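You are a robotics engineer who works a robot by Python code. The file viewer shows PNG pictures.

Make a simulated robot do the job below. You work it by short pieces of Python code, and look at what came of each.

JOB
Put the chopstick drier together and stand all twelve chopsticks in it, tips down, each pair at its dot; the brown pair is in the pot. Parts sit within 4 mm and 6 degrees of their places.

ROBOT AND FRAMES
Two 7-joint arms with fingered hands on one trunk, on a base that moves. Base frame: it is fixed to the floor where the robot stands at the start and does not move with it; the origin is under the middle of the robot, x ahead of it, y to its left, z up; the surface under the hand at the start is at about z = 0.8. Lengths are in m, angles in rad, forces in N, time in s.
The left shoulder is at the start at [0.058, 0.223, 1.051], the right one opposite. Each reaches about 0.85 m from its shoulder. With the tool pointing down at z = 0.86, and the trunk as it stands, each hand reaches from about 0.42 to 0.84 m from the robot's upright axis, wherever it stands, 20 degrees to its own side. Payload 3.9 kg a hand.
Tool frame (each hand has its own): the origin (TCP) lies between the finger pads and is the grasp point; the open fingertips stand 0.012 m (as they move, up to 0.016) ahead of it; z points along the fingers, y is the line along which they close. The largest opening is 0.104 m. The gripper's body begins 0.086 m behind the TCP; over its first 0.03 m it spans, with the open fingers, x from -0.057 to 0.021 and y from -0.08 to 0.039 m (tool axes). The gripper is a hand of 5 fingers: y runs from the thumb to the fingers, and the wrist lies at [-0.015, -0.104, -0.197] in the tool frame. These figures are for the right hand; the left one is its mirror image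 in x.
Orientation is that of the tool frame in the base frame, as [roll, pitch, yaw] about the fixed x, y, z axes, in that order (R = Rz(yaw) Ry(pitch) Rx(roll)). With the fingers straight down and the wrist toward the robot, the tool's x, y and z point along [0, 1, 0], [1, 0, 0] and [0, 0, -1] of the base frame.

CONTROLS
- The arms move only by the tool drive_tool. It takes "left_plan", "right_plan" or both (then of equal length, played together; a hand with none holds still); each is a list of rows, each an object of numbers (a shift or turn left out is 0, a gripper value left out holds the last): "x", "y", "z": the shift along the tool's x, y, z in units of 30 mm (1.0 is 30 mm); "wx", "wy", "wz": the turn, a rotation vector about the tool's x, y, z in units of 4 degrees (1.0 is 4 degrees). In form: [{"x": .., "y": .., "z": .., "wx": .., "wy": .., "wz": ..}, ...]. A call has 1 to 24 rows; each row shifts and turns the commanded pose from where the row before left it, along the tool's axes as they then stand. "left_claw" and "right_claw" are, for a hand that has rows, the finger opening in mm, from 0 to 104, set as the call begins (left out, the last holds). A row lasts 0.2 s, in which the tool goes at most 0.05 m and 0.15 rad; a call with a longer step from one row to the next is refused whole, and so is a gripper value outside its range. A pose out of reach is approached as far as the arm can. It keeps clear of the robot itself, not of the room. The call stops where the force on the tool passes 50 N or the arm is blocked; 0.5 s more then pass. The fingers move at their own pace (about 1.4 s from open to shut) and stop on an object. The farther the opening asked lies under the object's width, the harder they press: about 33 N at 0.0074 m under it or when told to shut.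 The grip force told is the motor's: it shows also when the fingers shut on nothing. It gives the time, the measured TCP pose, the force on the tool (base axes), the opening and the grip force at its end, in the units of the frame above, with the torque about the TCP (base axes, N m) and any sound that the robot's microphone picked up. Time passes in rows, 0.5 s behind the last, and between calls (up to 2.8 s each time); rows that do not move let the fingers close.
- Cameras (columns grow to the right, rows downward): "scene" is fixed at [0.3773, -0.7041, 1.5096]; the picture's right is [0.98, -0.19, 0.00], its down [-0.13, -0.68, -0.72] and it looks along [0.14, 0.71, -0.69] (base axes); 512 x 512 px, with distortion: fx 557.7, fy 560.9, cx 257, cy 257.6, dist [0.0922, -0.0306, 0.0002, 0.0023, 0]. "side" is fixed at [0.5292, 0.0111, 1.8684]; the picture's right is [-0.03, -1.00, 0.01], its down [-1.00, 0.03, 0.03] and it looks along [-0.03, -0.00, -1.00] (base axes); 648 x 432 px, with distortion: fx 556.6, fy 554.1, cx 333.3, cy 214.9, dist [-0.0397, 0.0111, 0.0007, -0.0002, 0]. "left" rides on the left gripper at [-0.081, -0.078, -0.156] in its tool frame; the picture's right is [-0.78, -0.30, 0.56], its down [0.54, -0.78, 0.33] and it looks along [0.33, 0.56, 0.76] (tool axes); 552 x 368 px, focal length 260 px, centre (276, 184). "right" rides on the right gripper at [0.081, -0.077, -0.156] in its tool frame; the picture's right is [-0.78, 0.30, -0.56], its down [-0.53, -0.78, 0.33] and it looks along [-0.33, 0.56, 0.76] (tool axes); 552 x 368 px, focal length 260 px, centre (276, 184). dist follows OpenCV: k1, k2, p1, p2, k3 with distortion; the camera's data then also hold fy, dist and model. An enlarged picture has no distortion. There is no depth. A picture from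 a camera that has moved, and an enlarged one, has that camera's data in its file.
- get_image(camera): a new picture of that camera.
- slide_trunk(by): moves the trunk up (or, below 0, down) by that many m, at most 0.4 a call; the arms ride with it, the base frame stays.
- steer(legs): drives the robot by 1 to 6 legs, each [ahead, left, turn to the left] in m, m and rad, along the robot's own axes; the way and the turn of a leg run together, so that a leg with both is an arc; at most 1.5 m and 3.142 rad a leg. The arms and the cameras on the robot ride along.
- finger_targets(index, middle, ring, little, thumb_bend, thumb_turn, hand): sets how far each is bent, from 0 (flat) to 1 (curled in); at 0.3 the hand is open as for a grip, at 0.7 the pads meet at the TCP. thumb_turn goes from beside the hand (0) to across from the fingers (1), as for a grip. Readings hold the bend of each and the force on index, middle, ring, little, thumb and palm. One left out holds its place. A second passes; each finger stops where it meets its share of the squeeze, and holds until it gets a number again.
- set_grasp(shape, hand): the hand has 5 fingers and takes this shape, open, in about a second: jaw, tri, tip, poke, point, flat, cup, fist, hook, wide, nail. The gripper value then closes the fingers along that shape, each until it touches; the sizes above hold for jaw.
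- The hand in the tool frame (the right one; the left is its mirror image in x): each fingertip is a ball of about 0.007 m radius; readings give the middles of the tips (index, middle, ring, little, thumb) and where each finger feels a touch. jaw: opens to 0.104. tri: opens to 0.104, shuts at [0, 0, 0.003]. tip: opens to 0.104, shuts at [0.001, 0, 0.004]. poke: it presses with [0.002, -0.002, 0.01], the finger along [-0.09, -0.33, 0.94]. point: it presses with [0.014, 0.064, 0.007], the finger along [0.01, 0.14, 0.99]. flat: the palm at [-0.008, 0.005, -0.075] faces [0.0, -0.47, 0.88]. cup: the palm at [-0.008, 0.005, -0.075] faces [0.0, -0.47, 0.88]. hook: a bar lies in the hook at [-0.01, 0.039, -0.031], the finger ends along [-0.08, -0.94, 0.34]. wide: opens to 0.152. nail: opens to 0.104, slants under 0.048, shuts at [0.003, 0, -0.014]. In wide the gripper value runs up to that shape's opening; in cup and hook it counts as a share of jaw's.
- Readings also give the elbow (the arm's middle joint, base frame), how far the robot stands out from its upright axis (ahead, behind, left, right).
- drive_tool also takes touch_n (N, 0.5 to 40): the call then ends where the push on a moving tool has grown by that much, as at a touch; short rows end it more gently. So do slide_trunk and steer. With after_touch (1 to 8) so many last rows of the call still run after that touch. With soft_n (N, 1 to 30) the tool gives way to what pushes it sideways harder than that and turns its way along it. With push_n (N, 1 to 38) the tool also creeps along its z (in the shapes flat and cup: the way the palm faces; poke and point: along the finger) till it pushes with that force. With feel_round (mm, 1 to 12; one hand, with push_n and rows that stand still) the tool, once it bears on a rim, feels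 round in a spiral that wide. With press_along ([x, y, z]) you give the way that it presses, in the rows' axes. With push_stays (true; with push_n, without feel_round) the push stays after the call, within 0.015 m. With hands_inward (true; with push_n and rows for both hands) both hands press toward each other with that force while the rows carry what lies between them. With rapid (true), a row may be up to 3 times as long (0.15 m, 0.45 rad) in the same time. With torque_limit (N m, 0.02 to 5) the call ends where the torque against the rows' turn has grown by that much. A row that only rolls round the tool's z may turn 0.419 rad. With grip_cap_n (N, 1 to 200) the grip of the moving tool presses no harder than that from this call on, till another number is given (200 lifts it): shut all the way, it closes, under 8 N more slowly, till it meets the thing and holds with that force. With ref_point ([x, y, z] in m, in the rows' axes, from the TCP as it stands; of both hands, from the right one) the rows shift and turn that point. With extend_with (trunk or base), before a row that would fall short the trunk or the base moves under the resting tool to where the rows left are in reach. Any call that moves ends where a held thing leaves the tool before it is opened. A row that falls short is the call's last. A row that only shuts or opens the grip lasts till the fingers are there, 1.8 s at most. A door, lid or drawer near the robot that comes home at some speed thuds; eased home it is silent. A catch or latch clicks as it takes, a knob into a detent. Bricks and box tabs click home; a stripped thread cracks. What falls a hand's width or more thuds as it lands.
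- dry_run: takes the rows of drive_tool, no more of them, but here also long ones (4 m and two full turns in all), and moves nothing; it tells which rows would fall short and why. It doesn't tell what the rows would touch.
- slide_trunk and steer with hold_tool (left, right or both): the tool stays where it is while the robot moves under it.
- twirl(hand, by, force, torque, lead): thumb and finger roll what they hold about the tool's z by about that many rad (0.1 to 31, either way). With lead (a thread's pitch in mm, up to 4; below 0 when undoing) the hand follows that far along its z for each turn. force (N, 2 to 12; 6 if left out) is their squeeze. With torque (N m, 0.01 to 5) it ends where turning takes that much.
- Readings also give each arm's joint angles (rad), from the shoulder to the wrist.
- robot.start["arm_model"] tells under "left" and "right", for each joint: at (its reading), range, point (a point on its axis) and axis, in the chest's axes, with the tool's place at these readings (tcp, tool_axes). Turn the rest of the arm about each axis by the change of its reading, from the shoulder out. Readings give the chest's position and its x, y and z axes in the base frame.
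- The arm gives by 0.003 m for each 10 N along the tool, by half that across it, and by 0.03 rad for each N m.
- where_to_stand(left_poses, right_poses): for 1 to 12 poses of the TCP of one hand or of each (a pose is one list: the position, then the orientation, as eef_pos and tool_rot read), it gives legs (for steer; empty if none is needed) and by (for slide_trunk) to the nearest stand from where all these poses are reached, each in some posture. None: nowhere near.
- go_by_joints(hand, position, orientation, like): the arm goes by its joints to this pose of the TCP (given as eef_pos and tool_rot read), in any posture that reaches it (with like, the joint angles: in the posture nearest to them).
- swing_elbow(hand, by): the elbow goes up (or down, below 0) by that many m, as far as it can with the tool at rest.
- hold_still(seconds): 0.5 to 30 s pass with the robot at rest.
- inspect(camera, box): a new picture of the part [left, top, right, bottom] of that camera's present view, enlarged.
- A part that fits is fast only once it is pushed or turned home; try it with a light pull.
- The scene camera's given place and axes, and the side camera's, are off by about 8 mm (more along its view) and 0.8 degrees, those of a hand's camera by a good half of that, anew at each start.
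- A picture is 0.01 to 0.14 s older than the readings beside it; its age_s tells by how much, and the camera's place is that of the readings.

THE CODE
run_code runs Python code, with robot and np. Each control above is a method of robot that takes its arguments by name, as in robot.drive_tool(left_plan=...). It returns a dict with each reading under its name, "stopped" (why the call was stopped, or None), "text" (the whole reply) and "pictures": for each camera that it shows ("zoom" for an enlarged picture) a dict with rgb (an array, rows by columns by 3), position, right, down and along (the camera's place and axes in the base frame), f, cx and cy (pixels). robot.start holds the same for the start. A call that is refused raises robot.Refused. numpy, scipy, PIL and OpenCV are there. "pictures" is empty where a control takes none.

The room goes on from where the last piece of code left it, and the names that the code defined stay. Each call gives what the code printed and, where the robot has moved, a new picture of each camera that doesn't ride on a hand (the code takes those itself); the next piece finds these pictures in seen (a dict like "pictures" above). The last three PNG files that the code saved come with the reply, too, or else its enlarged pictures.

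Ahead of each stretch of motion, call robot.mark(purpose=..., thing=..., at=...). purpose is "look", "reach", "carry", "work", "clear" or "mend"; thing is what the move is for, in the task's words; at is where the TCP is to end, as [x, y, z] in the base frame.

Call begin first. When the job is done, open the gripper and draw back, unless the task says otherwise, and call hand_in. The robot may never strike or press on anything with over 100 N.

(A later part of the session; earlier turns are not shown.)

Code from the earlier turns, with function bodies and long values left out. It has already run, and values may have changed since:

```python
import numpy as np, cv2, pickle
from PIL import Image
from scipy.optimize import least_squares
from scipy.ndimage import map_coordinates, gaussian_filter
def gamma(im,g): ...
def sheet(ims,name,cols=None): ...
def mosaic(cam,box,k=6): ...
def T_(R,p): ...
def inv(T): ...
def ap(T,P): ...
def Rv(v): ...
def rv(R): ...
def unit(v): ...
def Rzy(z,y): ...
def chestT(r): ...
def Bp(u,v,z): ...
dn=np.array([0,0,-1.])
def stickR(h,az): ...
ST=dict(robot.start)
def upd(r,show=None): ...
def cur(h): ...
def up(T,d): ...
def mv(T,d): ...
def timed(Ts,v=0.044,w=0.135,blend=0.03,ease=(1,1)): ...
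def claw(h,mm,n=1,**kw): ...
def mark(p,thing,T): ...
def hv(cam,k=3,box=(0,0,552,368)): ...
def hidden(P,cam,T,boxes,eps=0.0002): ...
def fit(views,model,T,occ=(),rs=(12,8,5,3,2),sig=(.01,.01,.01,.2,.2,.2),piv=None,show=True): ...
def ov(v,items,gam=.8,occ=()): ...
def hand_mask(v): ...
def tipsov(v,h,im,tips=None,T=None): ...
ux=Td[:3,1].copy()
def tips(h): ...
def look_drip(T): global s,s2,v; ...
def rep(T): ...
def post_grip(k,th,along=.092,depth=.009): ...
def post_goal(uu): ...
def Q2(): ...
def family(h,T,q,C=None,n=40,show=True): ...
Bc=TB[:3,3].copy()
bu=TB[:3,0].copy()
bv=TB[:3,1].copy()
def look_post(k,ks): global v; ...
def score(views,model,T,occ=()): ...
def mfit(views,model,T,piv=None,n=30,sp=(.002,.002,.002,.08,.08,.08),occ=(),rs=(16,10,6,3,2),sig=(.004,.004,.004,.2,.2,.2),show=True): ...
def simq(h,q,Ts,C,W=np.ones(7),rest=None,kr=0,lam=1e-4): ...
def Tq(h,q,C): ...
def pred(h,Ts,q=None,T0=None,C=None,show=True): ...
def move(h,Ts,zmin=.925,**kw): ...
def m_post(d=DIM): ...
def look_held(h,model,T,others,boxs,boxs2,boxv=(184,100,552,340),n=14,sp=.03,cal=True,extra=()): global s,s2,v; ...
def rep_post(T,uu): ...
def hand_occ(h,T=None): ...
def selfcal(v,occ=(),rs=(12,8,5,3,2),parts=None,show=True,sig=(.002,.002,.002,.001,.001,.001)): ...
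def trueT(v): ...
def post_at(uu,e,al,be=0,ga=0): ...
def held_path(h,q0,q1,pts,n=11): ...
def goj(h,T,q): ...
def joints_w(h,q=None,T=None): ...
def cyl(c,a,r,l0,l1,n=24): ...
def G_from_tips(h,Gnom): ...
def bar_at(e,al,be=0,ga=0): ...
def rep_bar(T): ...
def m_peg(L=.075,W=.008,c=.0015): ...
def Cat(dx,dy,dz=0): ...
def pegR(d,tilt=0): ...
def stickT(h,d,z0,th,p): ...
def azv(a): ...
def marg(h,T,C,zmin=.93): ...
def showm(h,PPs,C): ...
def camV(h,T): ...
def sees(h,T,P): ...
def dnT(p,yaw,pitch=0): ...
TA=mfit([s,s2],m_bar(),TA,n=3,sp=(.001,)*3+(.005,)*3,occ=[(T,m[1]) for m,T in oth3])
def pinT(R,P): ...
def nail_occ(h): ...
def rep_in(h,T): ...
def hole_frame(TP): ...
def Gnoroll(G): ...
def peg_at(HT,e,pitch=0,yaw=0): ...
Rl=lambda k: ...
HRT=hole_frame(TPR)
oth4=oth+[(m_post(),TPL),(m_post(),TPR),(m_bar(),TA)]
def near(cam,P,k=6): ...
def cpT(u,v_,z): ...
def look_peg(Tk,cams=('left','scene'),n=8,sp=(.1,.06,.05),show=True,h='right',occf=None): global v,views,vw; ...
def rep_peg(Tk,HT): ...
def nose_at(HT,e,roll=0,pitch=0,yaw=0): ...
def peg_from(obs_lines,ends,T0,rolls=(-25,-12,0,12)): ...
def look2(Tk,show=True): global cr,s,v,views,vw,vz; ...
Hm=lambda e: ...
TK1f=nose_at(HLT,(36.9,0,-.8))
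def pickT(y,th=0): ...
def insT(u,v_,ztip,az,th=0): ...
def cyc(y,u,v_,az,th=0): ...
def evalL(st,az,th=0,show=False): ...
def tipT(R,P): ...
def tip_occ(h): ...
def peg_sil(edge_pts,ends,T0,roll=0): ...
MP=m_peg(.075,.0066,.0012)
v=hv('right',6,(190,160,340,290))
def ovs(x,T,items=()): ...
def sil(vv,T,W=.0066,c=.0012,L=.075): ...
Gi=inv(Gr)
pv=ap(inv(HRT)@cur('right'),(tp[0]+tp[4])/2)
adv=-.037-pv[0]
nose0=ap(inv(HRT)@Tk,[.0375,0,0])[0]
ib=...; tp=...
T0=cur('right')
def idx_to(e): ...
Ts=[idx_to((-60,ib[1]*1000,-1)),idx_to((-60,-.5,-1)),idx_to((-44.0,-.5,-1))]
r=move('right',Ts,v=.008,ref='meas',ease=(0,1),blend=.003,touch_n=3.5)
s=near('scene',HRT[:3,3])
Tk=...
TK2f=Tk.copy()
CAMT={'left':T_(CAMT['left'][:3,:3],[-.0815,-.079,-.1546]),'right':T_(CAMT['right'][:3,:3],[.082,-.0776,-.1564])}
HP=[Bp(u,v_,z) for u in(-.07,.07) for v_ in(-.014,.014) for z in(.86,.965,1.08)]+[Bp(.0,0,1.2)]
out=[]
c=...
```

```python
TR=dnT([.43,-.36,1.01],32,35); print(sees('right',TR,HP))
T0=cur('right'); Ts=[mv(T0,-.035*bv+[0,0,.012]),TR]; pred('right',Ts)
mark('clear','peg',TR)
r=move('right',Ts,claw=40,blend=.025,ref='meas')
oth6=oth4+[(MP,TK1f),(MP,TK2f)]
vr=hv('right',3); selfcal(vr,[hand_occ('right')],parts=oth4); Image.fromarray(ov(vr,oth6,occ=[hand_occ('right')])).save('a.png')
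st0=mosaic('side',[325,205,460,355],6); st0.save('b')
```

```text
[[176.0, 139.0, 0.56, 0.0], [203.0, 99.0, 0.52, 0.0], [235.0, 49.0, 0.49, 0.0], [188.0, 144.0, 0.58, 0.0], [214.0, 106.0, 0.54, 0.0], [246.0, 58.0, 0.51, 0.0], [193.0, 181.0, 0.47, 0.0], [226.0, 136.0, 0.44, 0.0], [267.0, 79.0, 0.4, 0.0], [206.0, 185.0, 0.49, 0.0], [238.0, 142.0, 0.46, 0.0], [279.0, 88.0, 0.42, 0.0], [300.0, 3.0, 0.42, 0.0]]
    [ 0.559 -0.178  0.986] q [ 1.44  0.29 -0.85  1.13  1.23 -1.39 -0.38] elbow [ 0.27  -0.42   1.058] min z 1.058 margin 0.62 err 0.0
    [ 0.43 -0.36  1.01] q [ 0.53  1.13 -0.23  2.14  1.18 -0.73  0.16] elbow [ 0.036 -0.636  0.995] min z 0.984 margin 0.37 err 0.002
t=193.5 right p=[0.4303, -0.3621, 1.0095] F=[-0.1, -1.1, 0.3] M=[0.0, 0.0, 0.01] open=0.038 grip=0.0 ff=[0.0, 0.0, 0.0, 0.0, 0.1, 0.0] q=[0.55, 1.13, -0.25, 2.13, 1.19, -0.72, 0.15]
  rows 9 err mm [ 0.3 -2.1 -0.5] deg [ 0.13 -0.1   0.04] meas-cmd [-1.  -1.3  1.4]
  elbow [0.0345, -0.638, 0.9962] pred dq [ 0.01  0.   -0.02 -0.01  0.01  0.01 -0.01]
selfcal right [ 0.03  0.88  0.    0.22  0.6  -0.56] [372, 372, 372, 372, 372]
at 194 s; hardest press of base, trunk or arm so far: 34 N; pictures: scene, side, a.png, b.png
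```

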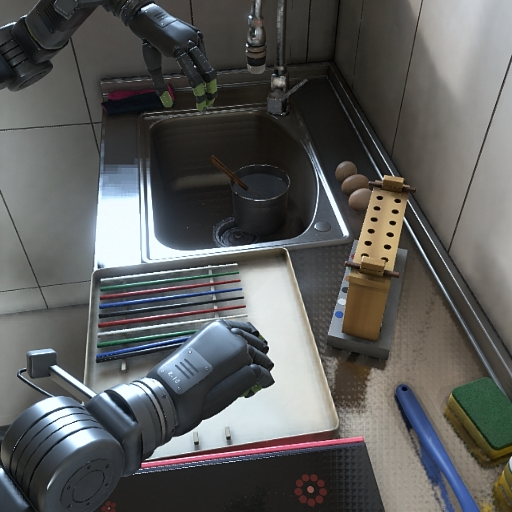

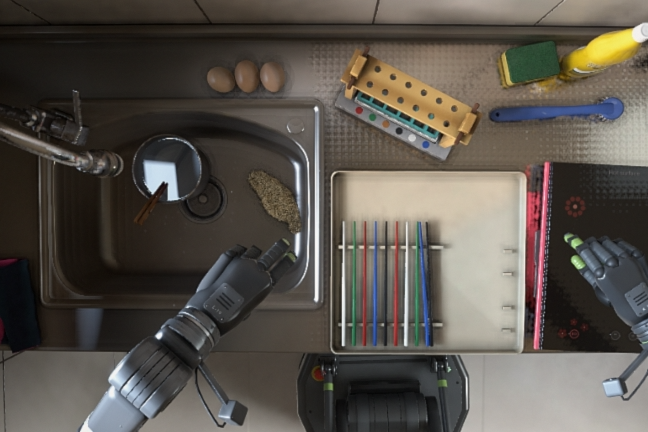

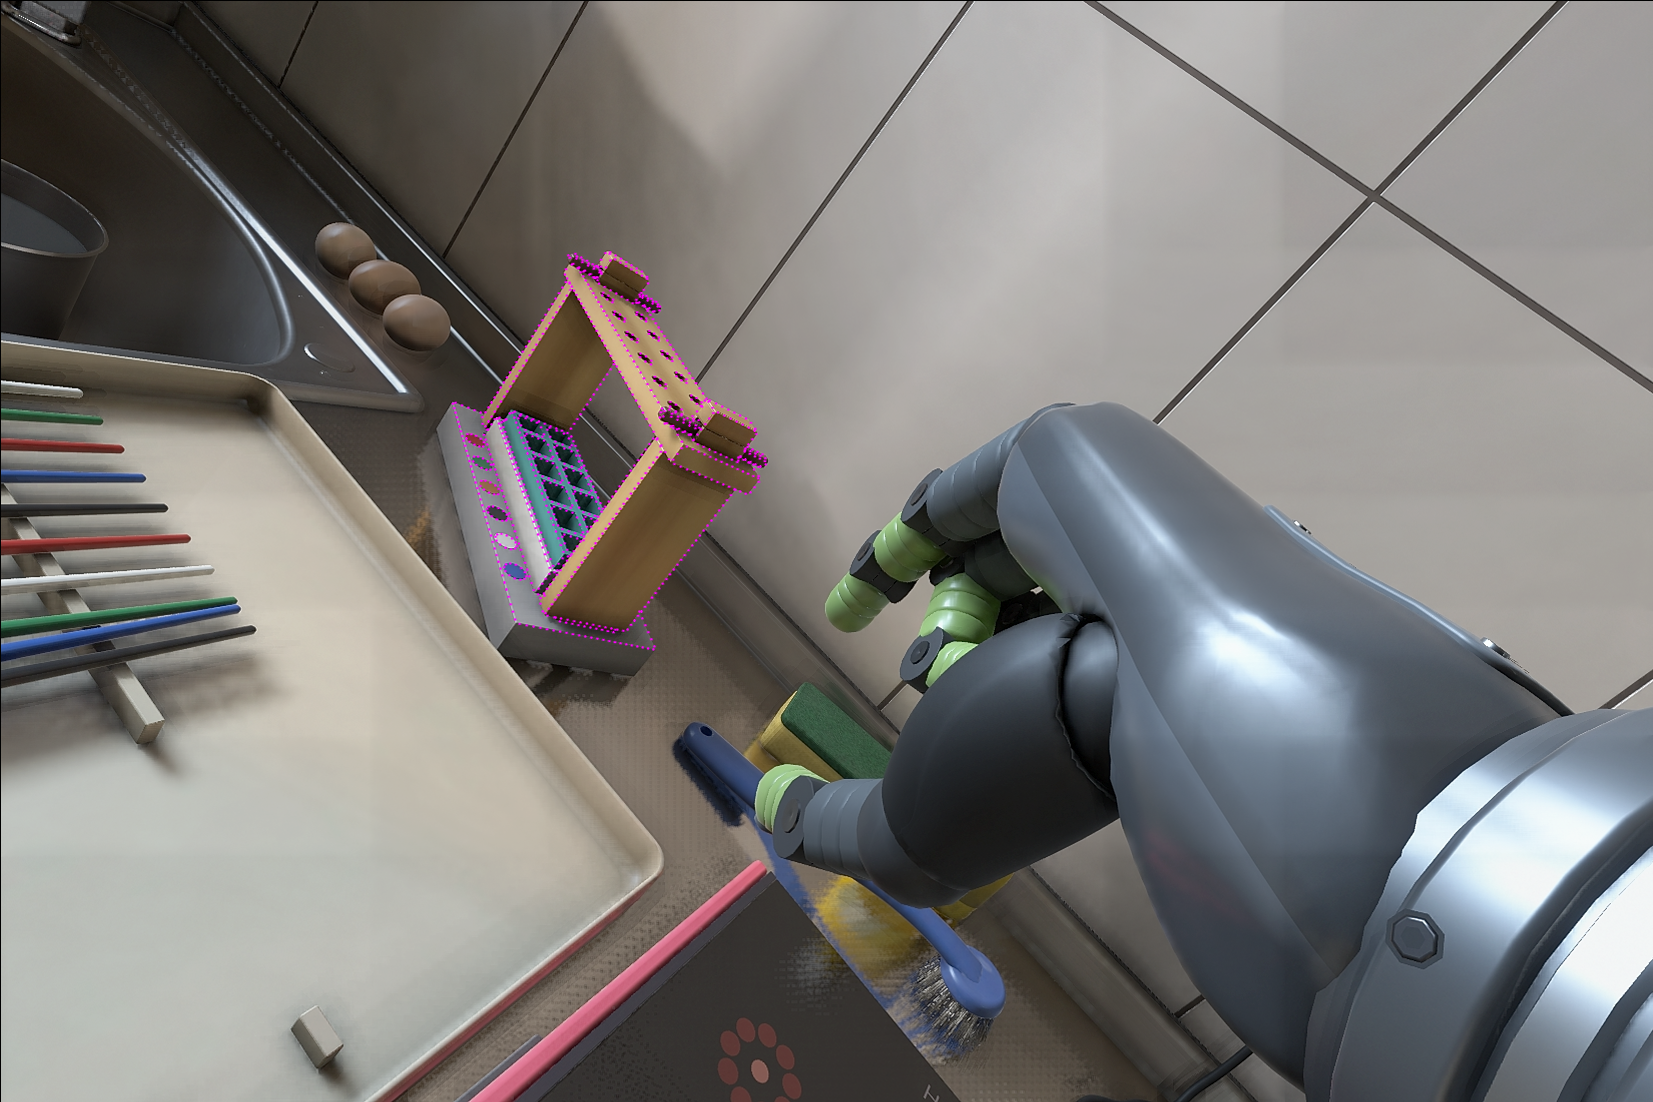

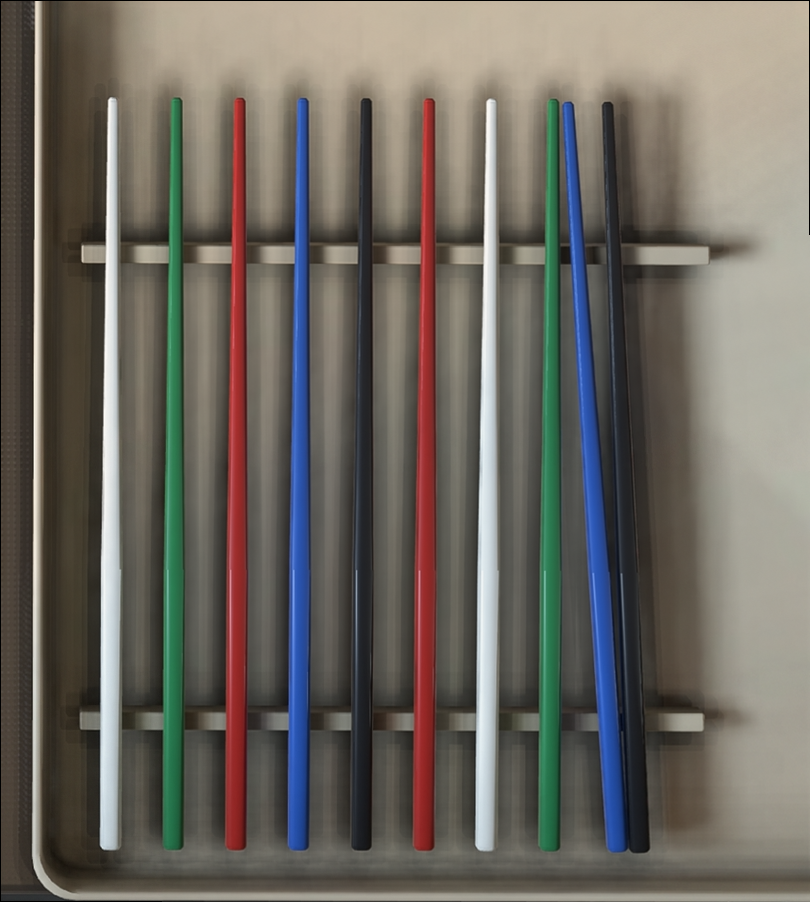

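```python
code='''
from scipy.ndimage import gaussian_filter1d, maximum_filter1d
SL=.240
def shw(s): return np.interp(s,[0,.09,.24],[.00335,.00335,.0020])
def stick_obs(v,A,B,R=.006,occ=(),sr=(0,SL),step=.0001):
    d=unit(B-A); s=np.arange(sr[0]+.002,sr[1]-.002,.0015); P=A+s[:,None]*d; H,W=v.rgb.shape[:2]; dep=v.depth(P); uv=v.proj(P)
    k=(dep>.03)&(uv[:,0]>4)&(uv[:,0]<W-4)&(uv[:,1]>4)&(uv[:,1]<H-4)
    for To,bx in occ: k&=~hidden(P,v.pose()[0],To,bx)
    if k.sum()<6: return None
    s,P,uv,dep=s[k],P[k],uv[k],dep[k]; t=unit(v.proj(P[-1]+.001*d)-v.proj(P[0])); n=np.array([-t[1],t[0]])
    n3=unit(np.cross(d,P[0]-v.pose()[0])); sc=np.abs((v.proj(P+.001*n3)-uv)@n)/.001
    o=np.arange(-R-.006,R+.006,step); X=uv[:,None]+(o[None,:]*sc[:,None])[...,None]*n
    g=v.g(); I=np.stack([map_coordinates(g[...,c],[X[...,1],X[...,0]],order=1,mode='nearest') for c in range(3)],-1)
    D=gaussian_filter1d(I,max(1.5,.00015/step),axis=1,order=1)*.0001/step; L=D.mean(-1,keepdims=True); G=np.sqrt(L[...,0]**2+4*((D-L)**2).mean(-1)); G=G/(G+2.)
    i=np.arange(len(s)); u=(s-s[0])/(s[-1]-s[0]); best=None
    for fq in (1.,1.12,1.24):
        w=np.round(shw(s)*np.where(s<.09,fq,1)/step).astype(int); j=np.arange(len(o))[None]
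        Gl=G[i[:,None],(j-w[:,None]).clip(0,len(o)-1)]; Gr=G[i[:,None],(j+w[:,None]).clip(0,len(o)-1)]; S=np.sqrt(Gl*Gr)+.15*(Gl+Gr)
        Sc=gaussian_filter1d(S,1.5,axis=1); c0=np.searchsorted(o,0); m=int(R/step); a=np.arange(-m,m+1,3)
        J=(c0+a[:,None,None]*(1-u)+a[None,:,None]*u).round().astype(int); sm=Sc[i,J].mean(-1); ia,ib=np.unravel_index(sm.argmax(),sm.shape)
        a2=np.arange(-3,3.1,.5); J=c0+(a[ia]+a2)[:,None,None]*(1-u)+(a[ib]+a2)[None,:,None]*u
        sm=map_coordinates(S,[np.broadcast_to(i,J.shape),J],order=1).mean(-1); ja,jb=np.unravel_index(sm.argmax(),sm.shape)
        if best is None or sm.max()>best[0]: best=(sm.max(),o[c0]+(a[ia]+a2[ja])*step,o[c0]+(a[ib]+a2[jb])*step)
    q,oa,ob=best; pa=uv[0]+oa*sc[0]*n; pb=uv[-1]+ob*sc[-1]*n; tt=unit(pb-pa); nn=np.array([-tt[1],tt[0]]); ends={}
    for key,se,sg in (('A',0,-1),('B',SL,1)):
        Pe=A+se*d
        if v.depth(Pe)<.03 or abs((s[-1] if sg>0 else s[0])-se)>.012: continue
        e0=v.proj(Pe); e0=pa+((e0-pa)@tt)*tt
        if not(8<e0[0]<W-8 and 8<e0[1]<H-8): continue
        k_=sc[-1] if sg>0 else sc[0]; z=np.arange(-R-.004,R+.004,step); hw=shw(se); lat=np.array([-.5*hw,0,.5*hw,-hw-.0016,hw+.0016])
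        X=e0+(sg*z*k_)[:,None,None]*tt+(lat*k_)[None,:,None]*nn; I=np.stack([map_coordinates(g[...,c],[X[...,1],X[...,0]],order=1,mode='nearest') for c in range(3)],-1)
        ci=I[:,:3].mean(1); con=np.minimum(np.linalg.norm(ci-I[:,3],axis=1),np.linalg.norm(ci-I[:,4],axis=1)); con=con/(con+15); m=int(.003/step); cs=np.r_[0,np.cumsum(con)]; jj=np.arange(m,len(z)-m)
        gr=np.linalg.norm(gaussian_filter1d(ci,2,axis=0,order=1),axis=1); sco=((cs[jj]-cs[jj-m])-(cs[jj+m]-cs[jj]))/m+.5*gr[jj]/(gr[jj]+3); jb=jj[sco.argmax()]
        if sco.max()>.4: ends[key]=(e0+sg*z[jb]*k_*tt,k_)
    return dict(v=v,q=q,pts=[(pa,sc[0]),(pb,sc[-1])],ends=ends,span=(s[0],s[-1]))
def stick_solve(obs,A,B,sa=(.003,.003,.003),sb=(.02,.02,.02),ew=.4):
    def f(x):
        a=A+x[:3]; b=B+x[3:]; o=[]
        for ob in obs:
            vv=ob['v']; pa,pb=vv.proj(np.array([a+(b-a)*ob['span'][0]/SL,a+(b-a)*ob['span'][1]/SL])); t=unit(pb-pa); n=np.array([-t[1],t[0]]); w=min(1,(ob['span'][1]-ob['span'][0])/.05)
            o+=[w*(p-pa)@n/k/.0003 for p,k in ob['pts']]
            for key,(p,k) in ob['ends'].items():
                e=a if key=='A' else b; dd=unit(b-a); cs=abs(dd@unit(e-vv.pose()[0])); ex=.6*shw(0 if key=='A' else SL)*cs*(-1 if key=='A' else 1)
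                o.append(ew*((p-vv.proj(e))@t/k-ex)/.0003)
        o=np.array(o); return np.r_[np.sign(o)*np.sqrt(4*np.log1p(o**2/4)),(np.linalg.norm(b-a)-SL)/.0003,x[:3]/sa,x[3:]/sb]
    sol=least_squares(f,np.zeros(6),x_scale=.001); return A+sol.x[:3],B+sol.x[3:],sol.fun[:-6]*.3
def stick_fit(views,A,B,Rs=(.008,.002),occ=(),show=True,sr=(0,SL),**kw):
    a,b=A,B
    for R in Rs:
        obs=[o for o in (stick_obs(v,a,b,R,occ,sr,step=.0001 if R<.012 else .0002) for v in views) if o is not None]
        a2,b2,res=stick_solve(obs,A,B,**kw); a,b=a2,b2
    if show: print('stick A',a.round(4),'B',b.round(4),[(o['v'].cam,round(float(o['q']),2),''.join(o['ends']),tuple(int(x*1000) for x in o['span'])) for o in obs],'res',res.round(1))
    return a,b
def stick_ov(v,sticks,im=None,gam=.7):
    im=gamma(v.rgb,gam).copy() if im is None else im
    for A,B in sticks:
        d=unit(B-A); n3=unit(np.cross(d,A-v.pose()[0]))
        for s in np.linspace(0,SL,41):
            P=A+s*d
            if v.depth(P)<.03: continue
            for e in ((-1,1) if 0<s<SL else (-1,0,1)):
                p=v.proj(P+e*shw(s)*n3)
                if abs(p).max()<2e4: cv2.circle(im,tuple(int(x) for x in np.round(p*16)),18,(255,255,0),-1,cv2.LINE_AA,4)
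    return im
'''
open('lib12.py','w').write(code); exec(code)
sc0=mosaic('scene',[85,255,270,375],6)
names=['white','green','red','blue','black','red','white','green','blue','black']
px=[(110,112),(173,177),(236,240),(298,303),(361,366),(424,429),(485,491),(549,553),(618,568),(640,607)]
STK=[]
for (xa,xb) in px:
    A=st0.onz((xa,849),.816); B=st0.onz((xb,99),.8148); STK.append(stick_fit([st0,sc0],A,B,Rs=(.002,.001),sa=(.002,)*3,sb=(.002,)*3,occ=[hand_occ('right')]))
Image.fromarray(stick_ov(st0,STK)).save('a.png'); Image.fromarray(stick_ov(sc0,STK)).save('b.png')
print('rail',st0.onz((703,712),.8125),st0.onz((703,731),.8125),st0.onz((708,246),.8125),st0.onz((708,264),.8125),st0.onz((80,720),.8125),'wall',st0.onz((42,800),.824),st0.onz((300,888),.824))
```

```text
stick A [0.2359 0.0018 0.8169] B [ 0.4758 -0.0049  0.8164] [('side', 0.88, 'AB', (2, 237)), ('scene', 0.83, 'AB', (2, 237))] res [ 0.   0.   0.  -0.1 -0.  -0.   0.   0.1 -0. ]
stick A [ 0.2354 -0.0181  0.8169] B [ 0.4753 -0.0253  0.8169] [('side', 0.97, 'AB', (2, 237)), ('scene', 0.98, 'AB', (2, 237))] res [ 0.   0.  -0.   0.  -0.  -0.1  0.1  0.  -0. ]
stick A [ 0.2348 -0.0381  0.8168] B [ 0.4747 -0.0452  0.8169] [('side', 1.01, 'AB', (2, 237)), ('scene', 1.01, 'AB', (2, 237))] res [ 0.   0.  -0.   0.  -0.  -0.1 -0.   0.1  0. ]
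stick A [ 0.2343 -0.0581  0.8171] B [ 0.4742 -0.0652  0.817 ] [('side', 1.02, 'AB', (2, 237)), ('scene', 1.01, 'AB', (2, 237))] res [ 0.   0.  -0.   0.  -0.  -0.1  0.   0.1  0. ]
stick A [ 0.2336 -0.078   0.8165] B [ 0.4735 -0.0853  0.8172] [('side', 0.82, 'AB', (2, 237)), ('scene', 0.98, 'AB', (2, 237))] res [-0.   0.  -0.1  0.1 -0.  -0.1 -0.   0.1  0. ]
stick A [ 0.233  -0.0981  0.8169] B [ 0.473  -0.1052  0.8169] [('side', 0.98, 'AB', (2, 237)), ('scene', 1.01, 'AB', (2, 237))] res [ 0.   0.  -0.1  0.  -0.  -0.1 -0.   0.1  0. ]
stick A [ 0.2325 -0.1178  0.8164] B [ 0.4724 -0.125   0.8168] [('side', 0.91, 'AB', (2, 237)), ('scene', 0.84, 'A', (2, 219))] res [ 0.   0.  -0.2 -0.1  0.  -0.1  0.5 -0.1]
stick A [ 0.2318 -0.1383  0.8172] B [ 0.4717 -0.1446  0.8166] [('side', 0.92, 'AB', (2, 237)), ('scene', 0.98, 'A', (2, 126))] res [ 0.   0.  -0.   0.   0.  -0.1  0.   0. ]
stick A [ 0.2309 -0.1599  0.8172] B [ 0.4706 -0.1495  0.8148] [('side', 0.98, 'AB', (2, 237)), ('scene', 0.98, 'A', (2, 116))] res [ 0. -0. -0. -0. -0. -0. -0.  0.]
stick A [ 0.2305 -0.167   0.8173] B [ 0.4704 -0.1615  0.8164] [('side', 0.75, 'AB', (2, 237)), ('scene', 1.03, 'A', (2, 110))] res [ 0.   0.  -0.  -0.   0.  -0.1  0.  -0. ]
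rail [ 0.2736 -0.1893  0.8125] [ 0.2674 -0.1891  0.8125] [ 0.4232 -0.1937  0.8125] [ 0.4174 -0.1936  0.8125] [0.2764 0.0103 0.8125] wall [0.2538 0.0231 0.824 ] [ 0.2235 -0.0581  0.824 ]
at 194 s; hardest press of base, trunk or arm so far: 34 N; pictures: a.png, b.png
```

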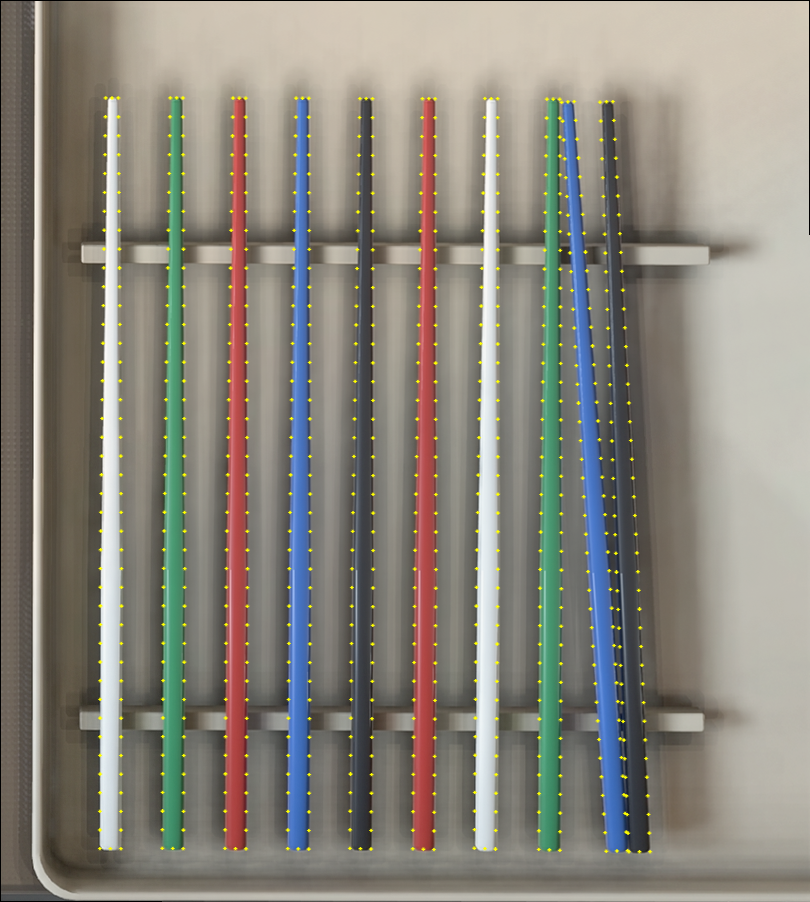

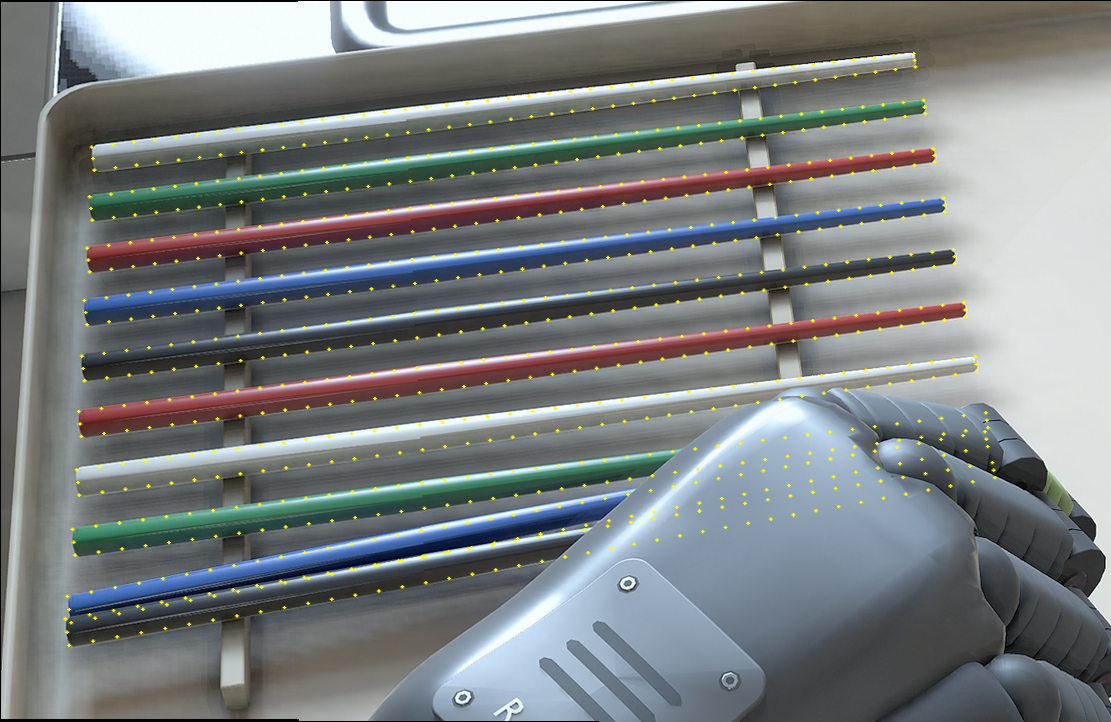

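```python
code='''
ZS=.8169; GD=.012; PTl=np.array([0,-.0003,.0035]); AZ=-52
COL={'red':-.07,'green':-.042,'brown':-.014,'black':.014,'white':.042,'blue':.07}
def holeP(col,row,z=.965):
    c=ap(TA,[0,0,0]); ex=TA[:3,0]*np.sign(TA[:3,0]@bu); ey=TA[:3,1]*np.sign(TA[:3,1]@bv); p=c+COL[col]*ex+row*.014*ey; p[2]=z; return p
def Rpick(d=ux): d=unit(np.asarray(d,float)*[1,1,0]); return Rzy(dn,np.cross(dn,d))
def pT(R,P): return T_(R,np.asarray(P)-R@PTl)
def Rins(az,g=ux):
    "tool axes that stand the in-hand direction g straight down"
    R=stickR('left',az); w=R@unit(g); ax=np.cross(w,dn); return Rv(unit(ax)*np.arccos(np.clip(w@dn,-1,1)))@R if np.linalg.norm(ax)>1e-9 else R
def bez(P,t):
    P=[np.array(p,float) for p in P]
    while len(P)>1: P=[a*(1-t)+b*t for a,b in zip(P[:-1],P[1:])]
    return P[0]
def carry_path(T0,Bt,R1,tip1,lift=.022,n=16,back=.11):
    "Bt: the tip in the tool frame"
    Ta=up(T0,lift); p0=ap(Ta,Bt); out=[Ta]
    for t in np.linspace(0,1,n+1)[1:]:
        k=min(1,t/.94); R=T0[:3,:3]@Rv(k*rv(T0[:3,:3].T@R1))
        p=bez([p0,p0+[0,0,.09],tip1-back*bv+[0,0,.012],tip1],t); out.append(T_(R,p-R@Bt))
    return out
def uvz(P): P=np.atleast_2d(P); return np.c_[(P-Bc)@bu,(P-Bc)@bv,P[:,2]]
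def sim_path(q,T0,Ts,h='left'):
    C=chestT(ST); m=9; zz=9; em=0
    for T in Ts:
        q,el=simq(h,q,[T0,T],C); T0=T; m=min(m,el[:,3].min()); em=max(em,el[:,4].max()); k=el[:,0]>.13
        if k.any(): zz=min(zz,el[k,2].min())
    return q,round(m,2),round(zz,3),round(em,4)
'''
open('lib13.py','w').write(code); exec(code)
Bt0=PTl+[SL-GD,0,0]
order=[(9,1),(8,1),(7,1),(6,1),(5,1),(4,-1),(3,-1),(2,-1),(1,-1),(0,-1)]
A,B=STK[9]; T0=pT(Rpick(),A+[GD,-.02,0]); Ts=carry_path(T0,Bt0,Rins(AZ),holeP('black',1,.978))
for T in Ts[::2]: print('pinch',ap(T,PTl).round(3),'tip',ap(T,Bt0).round(3),'uvz',uvz(ap(T,Bt0)).round(3)[0],'d',T[:3,0].round(2),'wrist',ap(T,[.015,-.104,-.197]).round(2))
print(len(timed([T0]+Ts,blend=.02)))
q0,_=pred('left',[up(T0,.03)]); 
for f in family('left',T0,q0,n=12,show=False)[::2]:
    print(f[1].round(2),f[2].round(2),[sim_path(f[1],T0,Ts+[up(Ts[-1],-.14)])[i] for i in (1,2,3)],sim_path(f[1],T0,Ts)[0].round(2))
```

```text
pinch [ 0.242 -0.187  0.839] tip [ 0.47  -0.194  0.839] uvz [ 0.168 -0.151  0.839] d [ 1.   -0.03  0.  ] wrist [ 0.26 -0.08  1.04]
pinch [ 0.253 -0.23   0.9  ] tip [ 0.476 -0.189  0.872] uvz [ 0.161 -0.149  0.872] d [ 0.98  0.18 -0.13] wrist [ 0.26 -0.08  1.07]
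pinch [ 0.287 -0.256  0.966] tip [ 0.491 -0.177  0.901] uvz [ 0.144 -0.141  0.901] d [ 0.89  0.34 -0.29] wrist [ 0.28 -0.07  1.1 ]
pinch [ 0.34  -0.263  1.032] tip [ 0.514 -0.162  0.926] uvz [ 0.119 -0.128  0.926] d [ 0.76  0.45 -0.47] wrist [ 0.3  -0.06  1.13]
pinch [ 0.407 -0.254  1.094] tip [ 0.543 -0.146  0.947] uvz [ 0.091 -0.11   0.947] d [ 0.6   0.47 -0.65] wrist [ 0.33 -0.05  1.15]
pinch [ 0.482 -0.229  1.146] tip [ 0.577 -0.132  0.963] uvz [ 0.063 -0.087  0.963] d [ 0.42  0.43 -0.8 ] wrist [ 0.36 -0.04  1.17]
pinch [ 0.559 -0.193  1.184] tip [ 0.614 -0.124  0.974] uvz [ 0.038 -0.059  0.974] d [ 0.24  0.31 -0.92] wrist [ 0.4  -0.03  1.18]
pinch [ 0.631 -0.154  1.204] tip [ 0.651 -0.125  0.979] uvz [ 0.021 -0.025  0.979] d [ 0.09  0.13 -0.99] wrist [ 0.44 -0.03  1.19]
pinch [ 0.683 -0.141  1.206] tip [ 0.689 -0.137  0.978] uvz [0.014 0.013 0.978] d [ 0.02  0.02 -1.  ] wrist [ 0.48 -0.05  1.19]
23
    [ 0.242 -0.187  0.851] q [ 1.07  0.35 -1.17  2.05  1.19 -1.31 -0.1 ] elbow [0.221 0.199 0.946] min z 0.946 margin 0.35 err 0.0
[ 0.36 -0.24 -0.48  2.02  0.53 -1.98 -0.77] [0.06 0.02 0.82] [np.float64(0.0), np.float64(0.87), np.float64(0.0216)] [ 1.22 -0.4   0.11  1.17 -0.07 -0.72  1.33]
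[ 0.44 -0.1  -0.58  2.02  0.68 -1.89 -0.62] [0.09 0.06 0.82] [np.float64(0.0), np.float64(0.87), np.float64(0.0092)] [ 1.22 -0.4   0.11  1.17 -0.07 -0.72  1.33]
[ 0.54  0.03 -0.7   2.02  0.81 -1.77 -0.48] [0.11 0.1  0.83] [np.float64(0.0), np.float64(0.852), np.float64(0.0011)] [ 1.22 -0.4   0.11  1.17 -0.07 -0.72  1.33]
[ 0.66  0.15 -0.83  2.02  0.93 -1.63 -0.37] [0.14 0.14 0.85] [np.float64(0.0), np.float64(0.847), np.float64(0.0012)] [ 1.22 -0.4   0.11  1.17 -0.07 -0.72  1.33]
[ 0.79  0.26 -0.97  2.02  1.02 -1.48 -0.27] [0.17 0.17 0.88] [np.float64(0.0), np.float64(0.876), np.float64(0.0004)] [ 1.22 -0.4   0.11  1.17 -0.07 -0.72  1.33]
[ 0.93  0.34 -1.13  2.02  1.1  -1.33 -0.18] [0.2  0.19 0.91] [np.float64(0.1), np.float64(0.91), np.float64(0.0004)] [ 1.21 -0.3  -0.04  1.17 -0.04 -0.73  1.49]
[ 1.09  0.39 -1.29  2.02  1.17 -1.18 -0.11] [0.22 0.21 0.95] [np.float64(0.2), np.float64(0.923), np.float64(0.0003)] [ 1.23 -0.2  -0.2   1.17 -0.01 -0.73  1.65]
[ 1.26  0.42 -1.47  2.02  1.23 -1.02 -0.04] [0.24 0.22 1.  ] [np.float64(0.29), np.float64(0.926), np.float64(0.0004)] [ 1.25 -0.11 -0.34  1.17  0.02 -0.73  1.8 ]
[ 1.42  0.42 -1.65  2.02  1.29 -0.87  0.02] [0.25 0.22 1.04] [np.float64(0.36), np.float64(0.932), np.float64(0.0004)] [ 1.28 -0.04 -0.47  1.17  0.05 -0.73  1.93]
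[ 1.59  0.4  -1.82  2.02  1.34 -0.71  0.08] [0.27 0.21 1.09] [np.float64(0.41), np.float64(0.939), np.float64(0.0004)] [ 1.32  0.02 -0.58  1.17  0.07 -0.72  2.04]
[ 1.75  0.35 -1.99  2.02  1.38 -0.54  0.14] [0.27 0.2  1.13] [np.float64(0.45), np.float64(0.945), np.float64(0.0004)] [ 1.35  0.06 -0.66  1.17  0.08 -0.72  2.12]
[ 1.9   0.27 -2.15  2.02  1.41 -0.37  0.21] [0.27 0.17 1.18] [np.float64(0.41), np.float64(0.95), np.float64(0.0004)] [ 1.37  0.09 -0.71  1.17  0.09 -0.71  2.18]
at 194 s; hardest press of base, trunk or arm so far: 34 N; pictures: none, as the robot has not moved
```

```python
code='''
def carry_path(T0,Bt,R1,tip1,lift=.022,n=16,back=.08,kend=.92):
    Ta=up(T0,lift); p0=ap(Ta,Bt); out=[Ta]; d0=T0[:3,:3]@Bt; d1=R1@Bt
    for t in np.linspace(0,1,n+1)[1:]:
        k=min(1,t/kend); R=T0[:3,:3]@Rv(k*rv(T0[:3,:3].T@R1)); d=R@Bt
        p=bez([p0,p0+[0,0,.09],tip1-back*bv+[0,0,.012],tip1],t); p[1]+=.85*(d[1]-(d0[1]*(1-k)+d1[1]*k))*(1-t**4)
        out.append(T_(R,p-d))
    return out
'''
open('lib13.py','a').write(code); exec(code)
Ts=carry_path(T0,Bt0,Rins(AZ),holeP('black',1,.985)-.06*bv)
for T in Ts[::2]: print('pinch',ap(T,PTl).round(3),'tip',ap(T,Bt0).round(3),'uvz',uvz(ap(T,Bt0)).round(3)[0],'wrist',ap(T,[.015,-.104,-.197]).round(2))
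print(sim_path([1.59,.4,-1.82,2.02,1.34,-.71,.08],T0,Ts))
THUMB=np.array([0,-.0148,.003])
def thT(R,P): return T_(R,np.asarray(P)-R@THUMB)
def sAt(k,s): A,B=STK[k]; return A+(B-A)*s/SL
Rp=Rpick(); gro=(sAt(9,.048)+sAt(8,.048))/2; print('groove',gro,'gap',np.linalg.norm(sAt(9,.048)-sAt(8,.048))-.0067)
Hv=thT(Rp,[gro[0],gro[1]-.002,ZS+.00335+.0087+.012]); W1=up(Hv,.075)
q0,_=pred('left',[W1],show=False); f=min(family('left',W1,q0,n=16,show=False),key=lambda o:abs(o[2][2]-1.13)); print(f)
held_path('left',ST['left_joint angles'],f[1],[[0,.065,0],[0,-.065,0]],n=6)
```

```text
pinch [ 0.242 -0.187  0.839] tip [ 0.47  -0.194  0.839] uvz [ 0.168 -0.151  0.839] wrist [ 0.26 -0.08  1.04]
pinch [ 0.252 -0.191  0.901] tip [ 0.475 -0.149  0.872] uvz [ 0.127 -0.169  0.872] wrist [ 0.26 -0.04  1.07]
pinch [ 0.284 -0.185  0.969] tip [ 0.486 -0.105  0.902] uvz [ 0.083 -0.18   0.902] wrist [ 0.27 -0.    1.1 ]
pinch [ 0.332 -0.173  1.037] tip [ 0.504 -0.07   0.928] uvz [ 0.043 -0.181  0.928] wrist [0.29 0.03 1.13]
pinch [ 0.394 -0.159  1.101] tip [ 0.527 -0.051  0.95 ] uvz [ 0.016 -0.17   0.95 ] wrist [0.31 0.05 1.15]
pinch [ 0.462 -0.147  1.154] tip [ 0.553 -0.052  0.968] uvz [ 0.004 -0.147  0.968] wrist [0.34 0.04 1.17]
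pinch [ 0.53  -0.135  1.193] tip [ 0.58 -0.07  0.98] uvz [ 0.007 -0.114  0.98 ] wrist [0.37 0.02 1.19]
pinch [ 0.593 -0.117  1.212] tip [ 0.609 -0.095  0.986] uvz [ 0.015 -0.077  0.986] wrist [ 0.4  -0.    1.19]
pinch [ 0.631 -0.113  1.213] tip [ 0.636 -0.109  0.985] uvz [ 0.014 -0.047  0.985] wrist [ 0.43 -0.02  1.19]
(array([ 1.2795,  0.2155, -0.6915,  1.4975,  0.1362, -0.8907,  2.1839]), np.float64(0.35), np.float64(1.004), np.float64(0.0003))
groove [ 0.2786 -0.1619  0.8169] gap 0.001455679180421359
(6, array([ 1.6871,  0.4471, -1.5968,  1.9669,  1.6486, -0.9055, -0.1016]), array([0.2608, 0.2262, 1.1225]), np.float64(0.5463408503891853))
0.0 tcp [0.42  0.111 1.081] pts [[0.464, 0.066, 1.097], [0.375, 0.155, 1.064]] elb [0.13 0.37 1.06]
0.2 tcp [0.414 0.03  1.055] pts [[0.45, -0.022, 1.071], [0.378, 0.082, 1.04]] elb [0.17 0.35 1.06]
0.4 tcp [ 0.393 -0.044  1.028] pts [[0.42, -0.102, 1.042], [0.366, 0.013, 1.015]] elb [0.2  0.32 1.07]
0.6 tcp [ 0.36  -0.107  0.997] pts [[0.377, -0.169, 1.007], [0.343, -0.045, 0.987]] elb [0.22 0.29 1.08]
0.8 tcp [ 0.32  -0.153  0.961] pts [[0.327, -0.217, 0.966], [0.312, -0.088, 0.955]] elb [0.24 0.26 1.1 ]
1.0 tcp [ 0.278 -0.179  0.919] pts [[0.276, -0.244, 0.919], [0.28, -0.114, 0.919]] elb [0.26 0.23 1.12]
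at 194 s; hardest press of base, trunk or arm so far: 34 N; pictures: none, as the robot has not moved
```

```python
mark('reach','black chopstick',Hv)
upd(robot.set_grasp(shape='tip',hand='left'),'left')
goj('left',W1,f[1])
r=move('left',[Hv],claw=14,v=.016,ref='cmd',grip_cap_n=6); tips('left')
def look_tray(ks,name='a'):
    global v,s
    P=ap(cur('left'),PTl); v=hv('left',6,(210,170,400,300)); s=near('scene',P+[.01,0,-.01])
    im=tipsov(v,'left',stick_ov(v,[STK[k] for k in ks]),tips=np.array(ST['left_fingertips'])[[0,4]]); Image.fromarray(im).save(name+'.png')
    c=s.around(P+[.0,0,-.01],.11,800,700); Image.fromarray(tipsov(c,'left',stick_ov(c,[STK[k] for k in ks]),tips=np.array(ST['left_fingertips'])[[0,4]],T=cur('left'))).save('b.png')
look_tray([6,7,8,9])
```

```text
t=194.4 left p=[0.4212, 0.1111, 1.0789] F=[0.9, 0.0, 0.0] M=[-0.01, -0.03, -0.02] open=0.0971 grip=0.0 ff=[0.0, 0.0, 0.1, 0.1, 0.1, 0.0] q=[1.26, 1.0, -0.58, 1.86, 1.56, -1.34, -0.04]
t=196.8 left p=[0.2795, -0.1785, 0.9191] F=[-0.1, 0.8, -1.2] M=[-0.02, -0.02, -0.01] open=0.1027 grip=0.1 ff=[0.1, 0.1, 0.0, 0.0, 0.0, 0.1] q=[1.64, 0.45, -1.54, 1.96, 1.63, -0.96, -0.11]
  elbow [0.2602, 0.2286, 1.1089] dq [-0.04  0.    0.05 -0.   -0.02 -0.05 -0.  ] err [1.3 0.2 0.2]
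t=198.8 left p=[0.2783, -0.1797, 0.8443] F=[0.0, 0.2, 0.5] M=[0.02, 0.0, -0.01] open=0.0119 grip=0.0 ff=[0.1, 0.0, 0.0, 0.0, 0.0, 0.0] q=[1.52, 0.44, -1.65, 1.94, 1.48, -0.85, -0.12]
  rows 8 err mm [ 0.1 -1.   0.4] deg [ 0.21  0.28 -0.13] meas-cmd [ 0.1 -1.   0.4]
  elbow [0.2575, 0.2251, 1.0709] pred dq [ 0.   -0.   -0.   -0.01  0.02 -0.01 -0.01]
tips [[-1.2, 13.9, 3.9], [9.5, -4.1, -46.8], [24.7, -7.0, -55.1], [36.1, -9.0, -60.6], [0.0, -15.2, 3.3]] {'left_touch': [[-0.0091, 0.0279, 0.0038], [0.0088, 0.0282, 0.003], None, None, [-0.0005, -0.0275, 0.0027]]}
at 199 s; hardest press of base, trunk or arm so far: 34 N; pictures: scene, side, a.png, b.png
```

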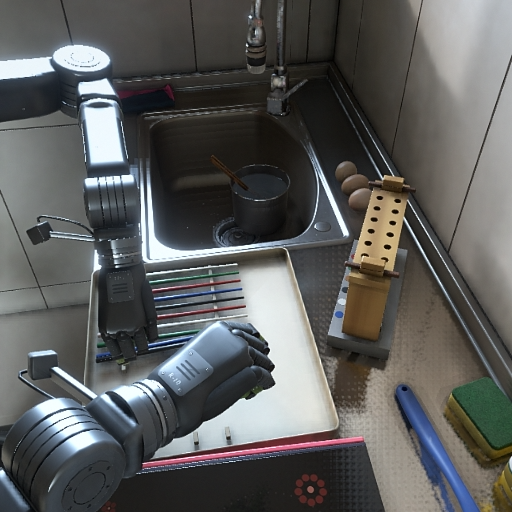

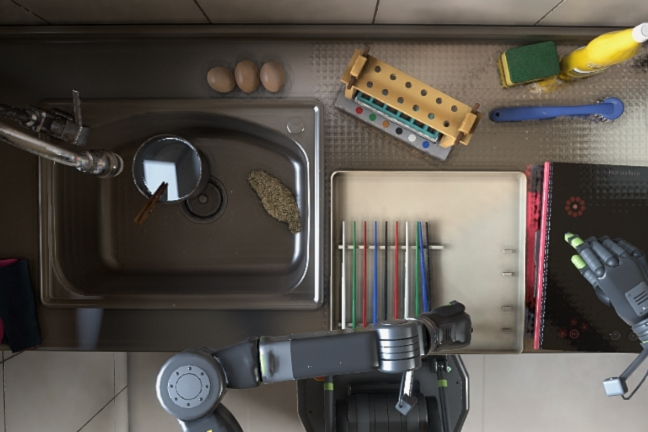

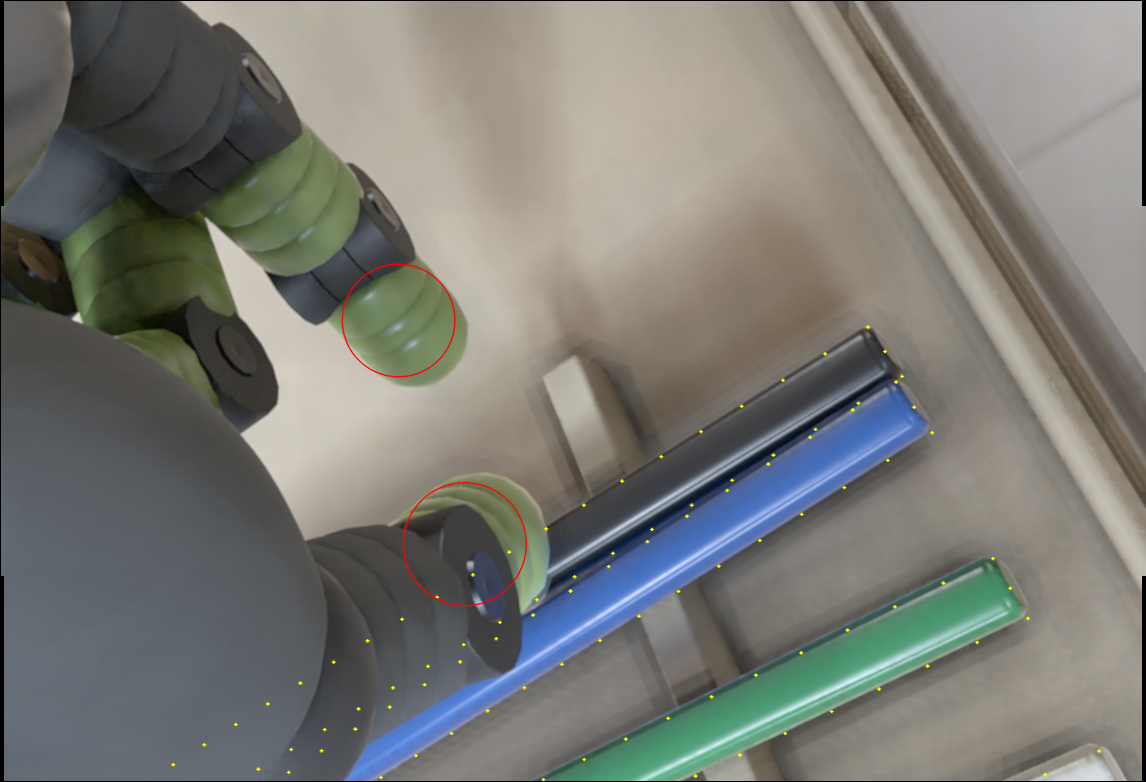

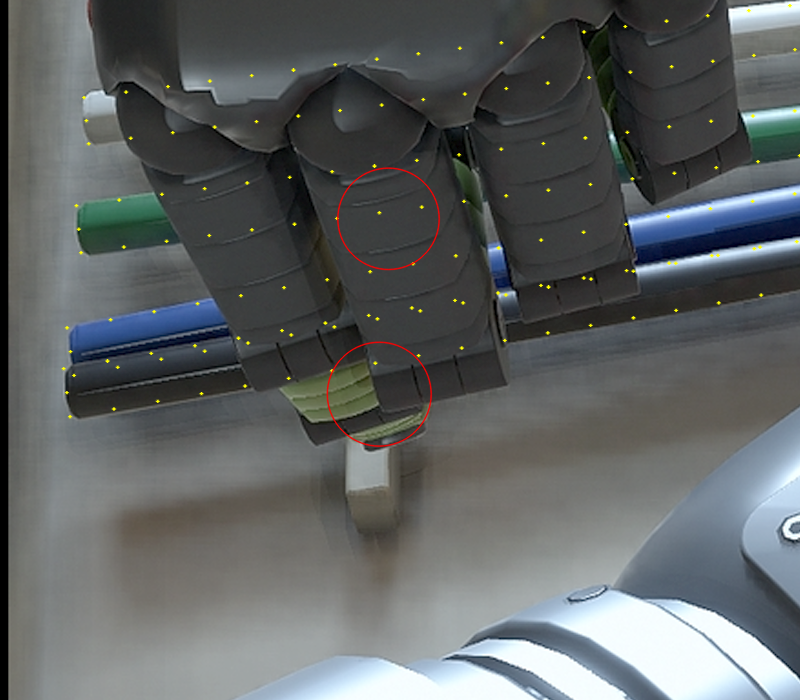

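```python
print('cam in tool',(inv(v.T)@T_(v.R,v.pos))[:3,3].round(4))
mark('mend','black chopstick',mv(Hv,[0,-.016,-.012]))
r=move('left',[up(Hv,-.0095)],v=.006,ease=(0,0),ref='cmd')
r=upd(robot.drive_tool(left_plan=[dict(x=0)]*4,push_n=2),'left'); tips('left'); print('thumb',ap(cur('left'),ST['left_fingertips'][4]))
look_tray([6,7,8,9])
```

```text
cam in tool [-0.0835 -0.0768 -0.1534]
t=199.6 left p=[0.2779, -0.1796, 0.8348] F=[-0.6, 0.0, 0.1] M=[0.03, 0.03, 0.0] open=0.0115 grip=0.1 ff=[0.0, 0.0, 0.0, 0.0, 0.0, 0.0] q=[1.5, 0.44, -1.66, 1.93, 1.46, -0.84, -0.13]
  rows 2 err mm [-0.3 -0.9  0.3] deg [ 0.22  0.39 -0.13] meas-cmd [-0.3 -0.9  0.3]
  elbow [0.2553, 0.2262, 1.0655] pred dq [ 0.   -0.01  0.01 -0.01  0.01 -0.01 -0.  ]
t=200.8 left p=[0.2777, -0.178, 0.8322] F=[-0.1, 1.3, 1.8] M=[0.07, -0.01, -0.03] open=0.0115 grip=0.1 ff=[0.0, 0.0, 0.0, 0.1, 2.9, 0.1] q=[1.5, 0.44, -1.66, 1.93, 1.46, -0.84, -0.13]
tips [[-1.2, 13.9, 3.9], [9.5, -4.1, -46.8], [24.7, -7.0, -55.1], [36.1, -9.0, -60.6], [0.0, -15.2, 3.3]] {'left_touch': [None, None, None, None, [-0.0037, -0.0196, 0.0111]]}
thumb [ 0.2782 -0.1628  0.829 ]
at 201 s; hardest press of base, trunk or arm so far: 34 N; pictures: scene, side, a.png, b.png
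```

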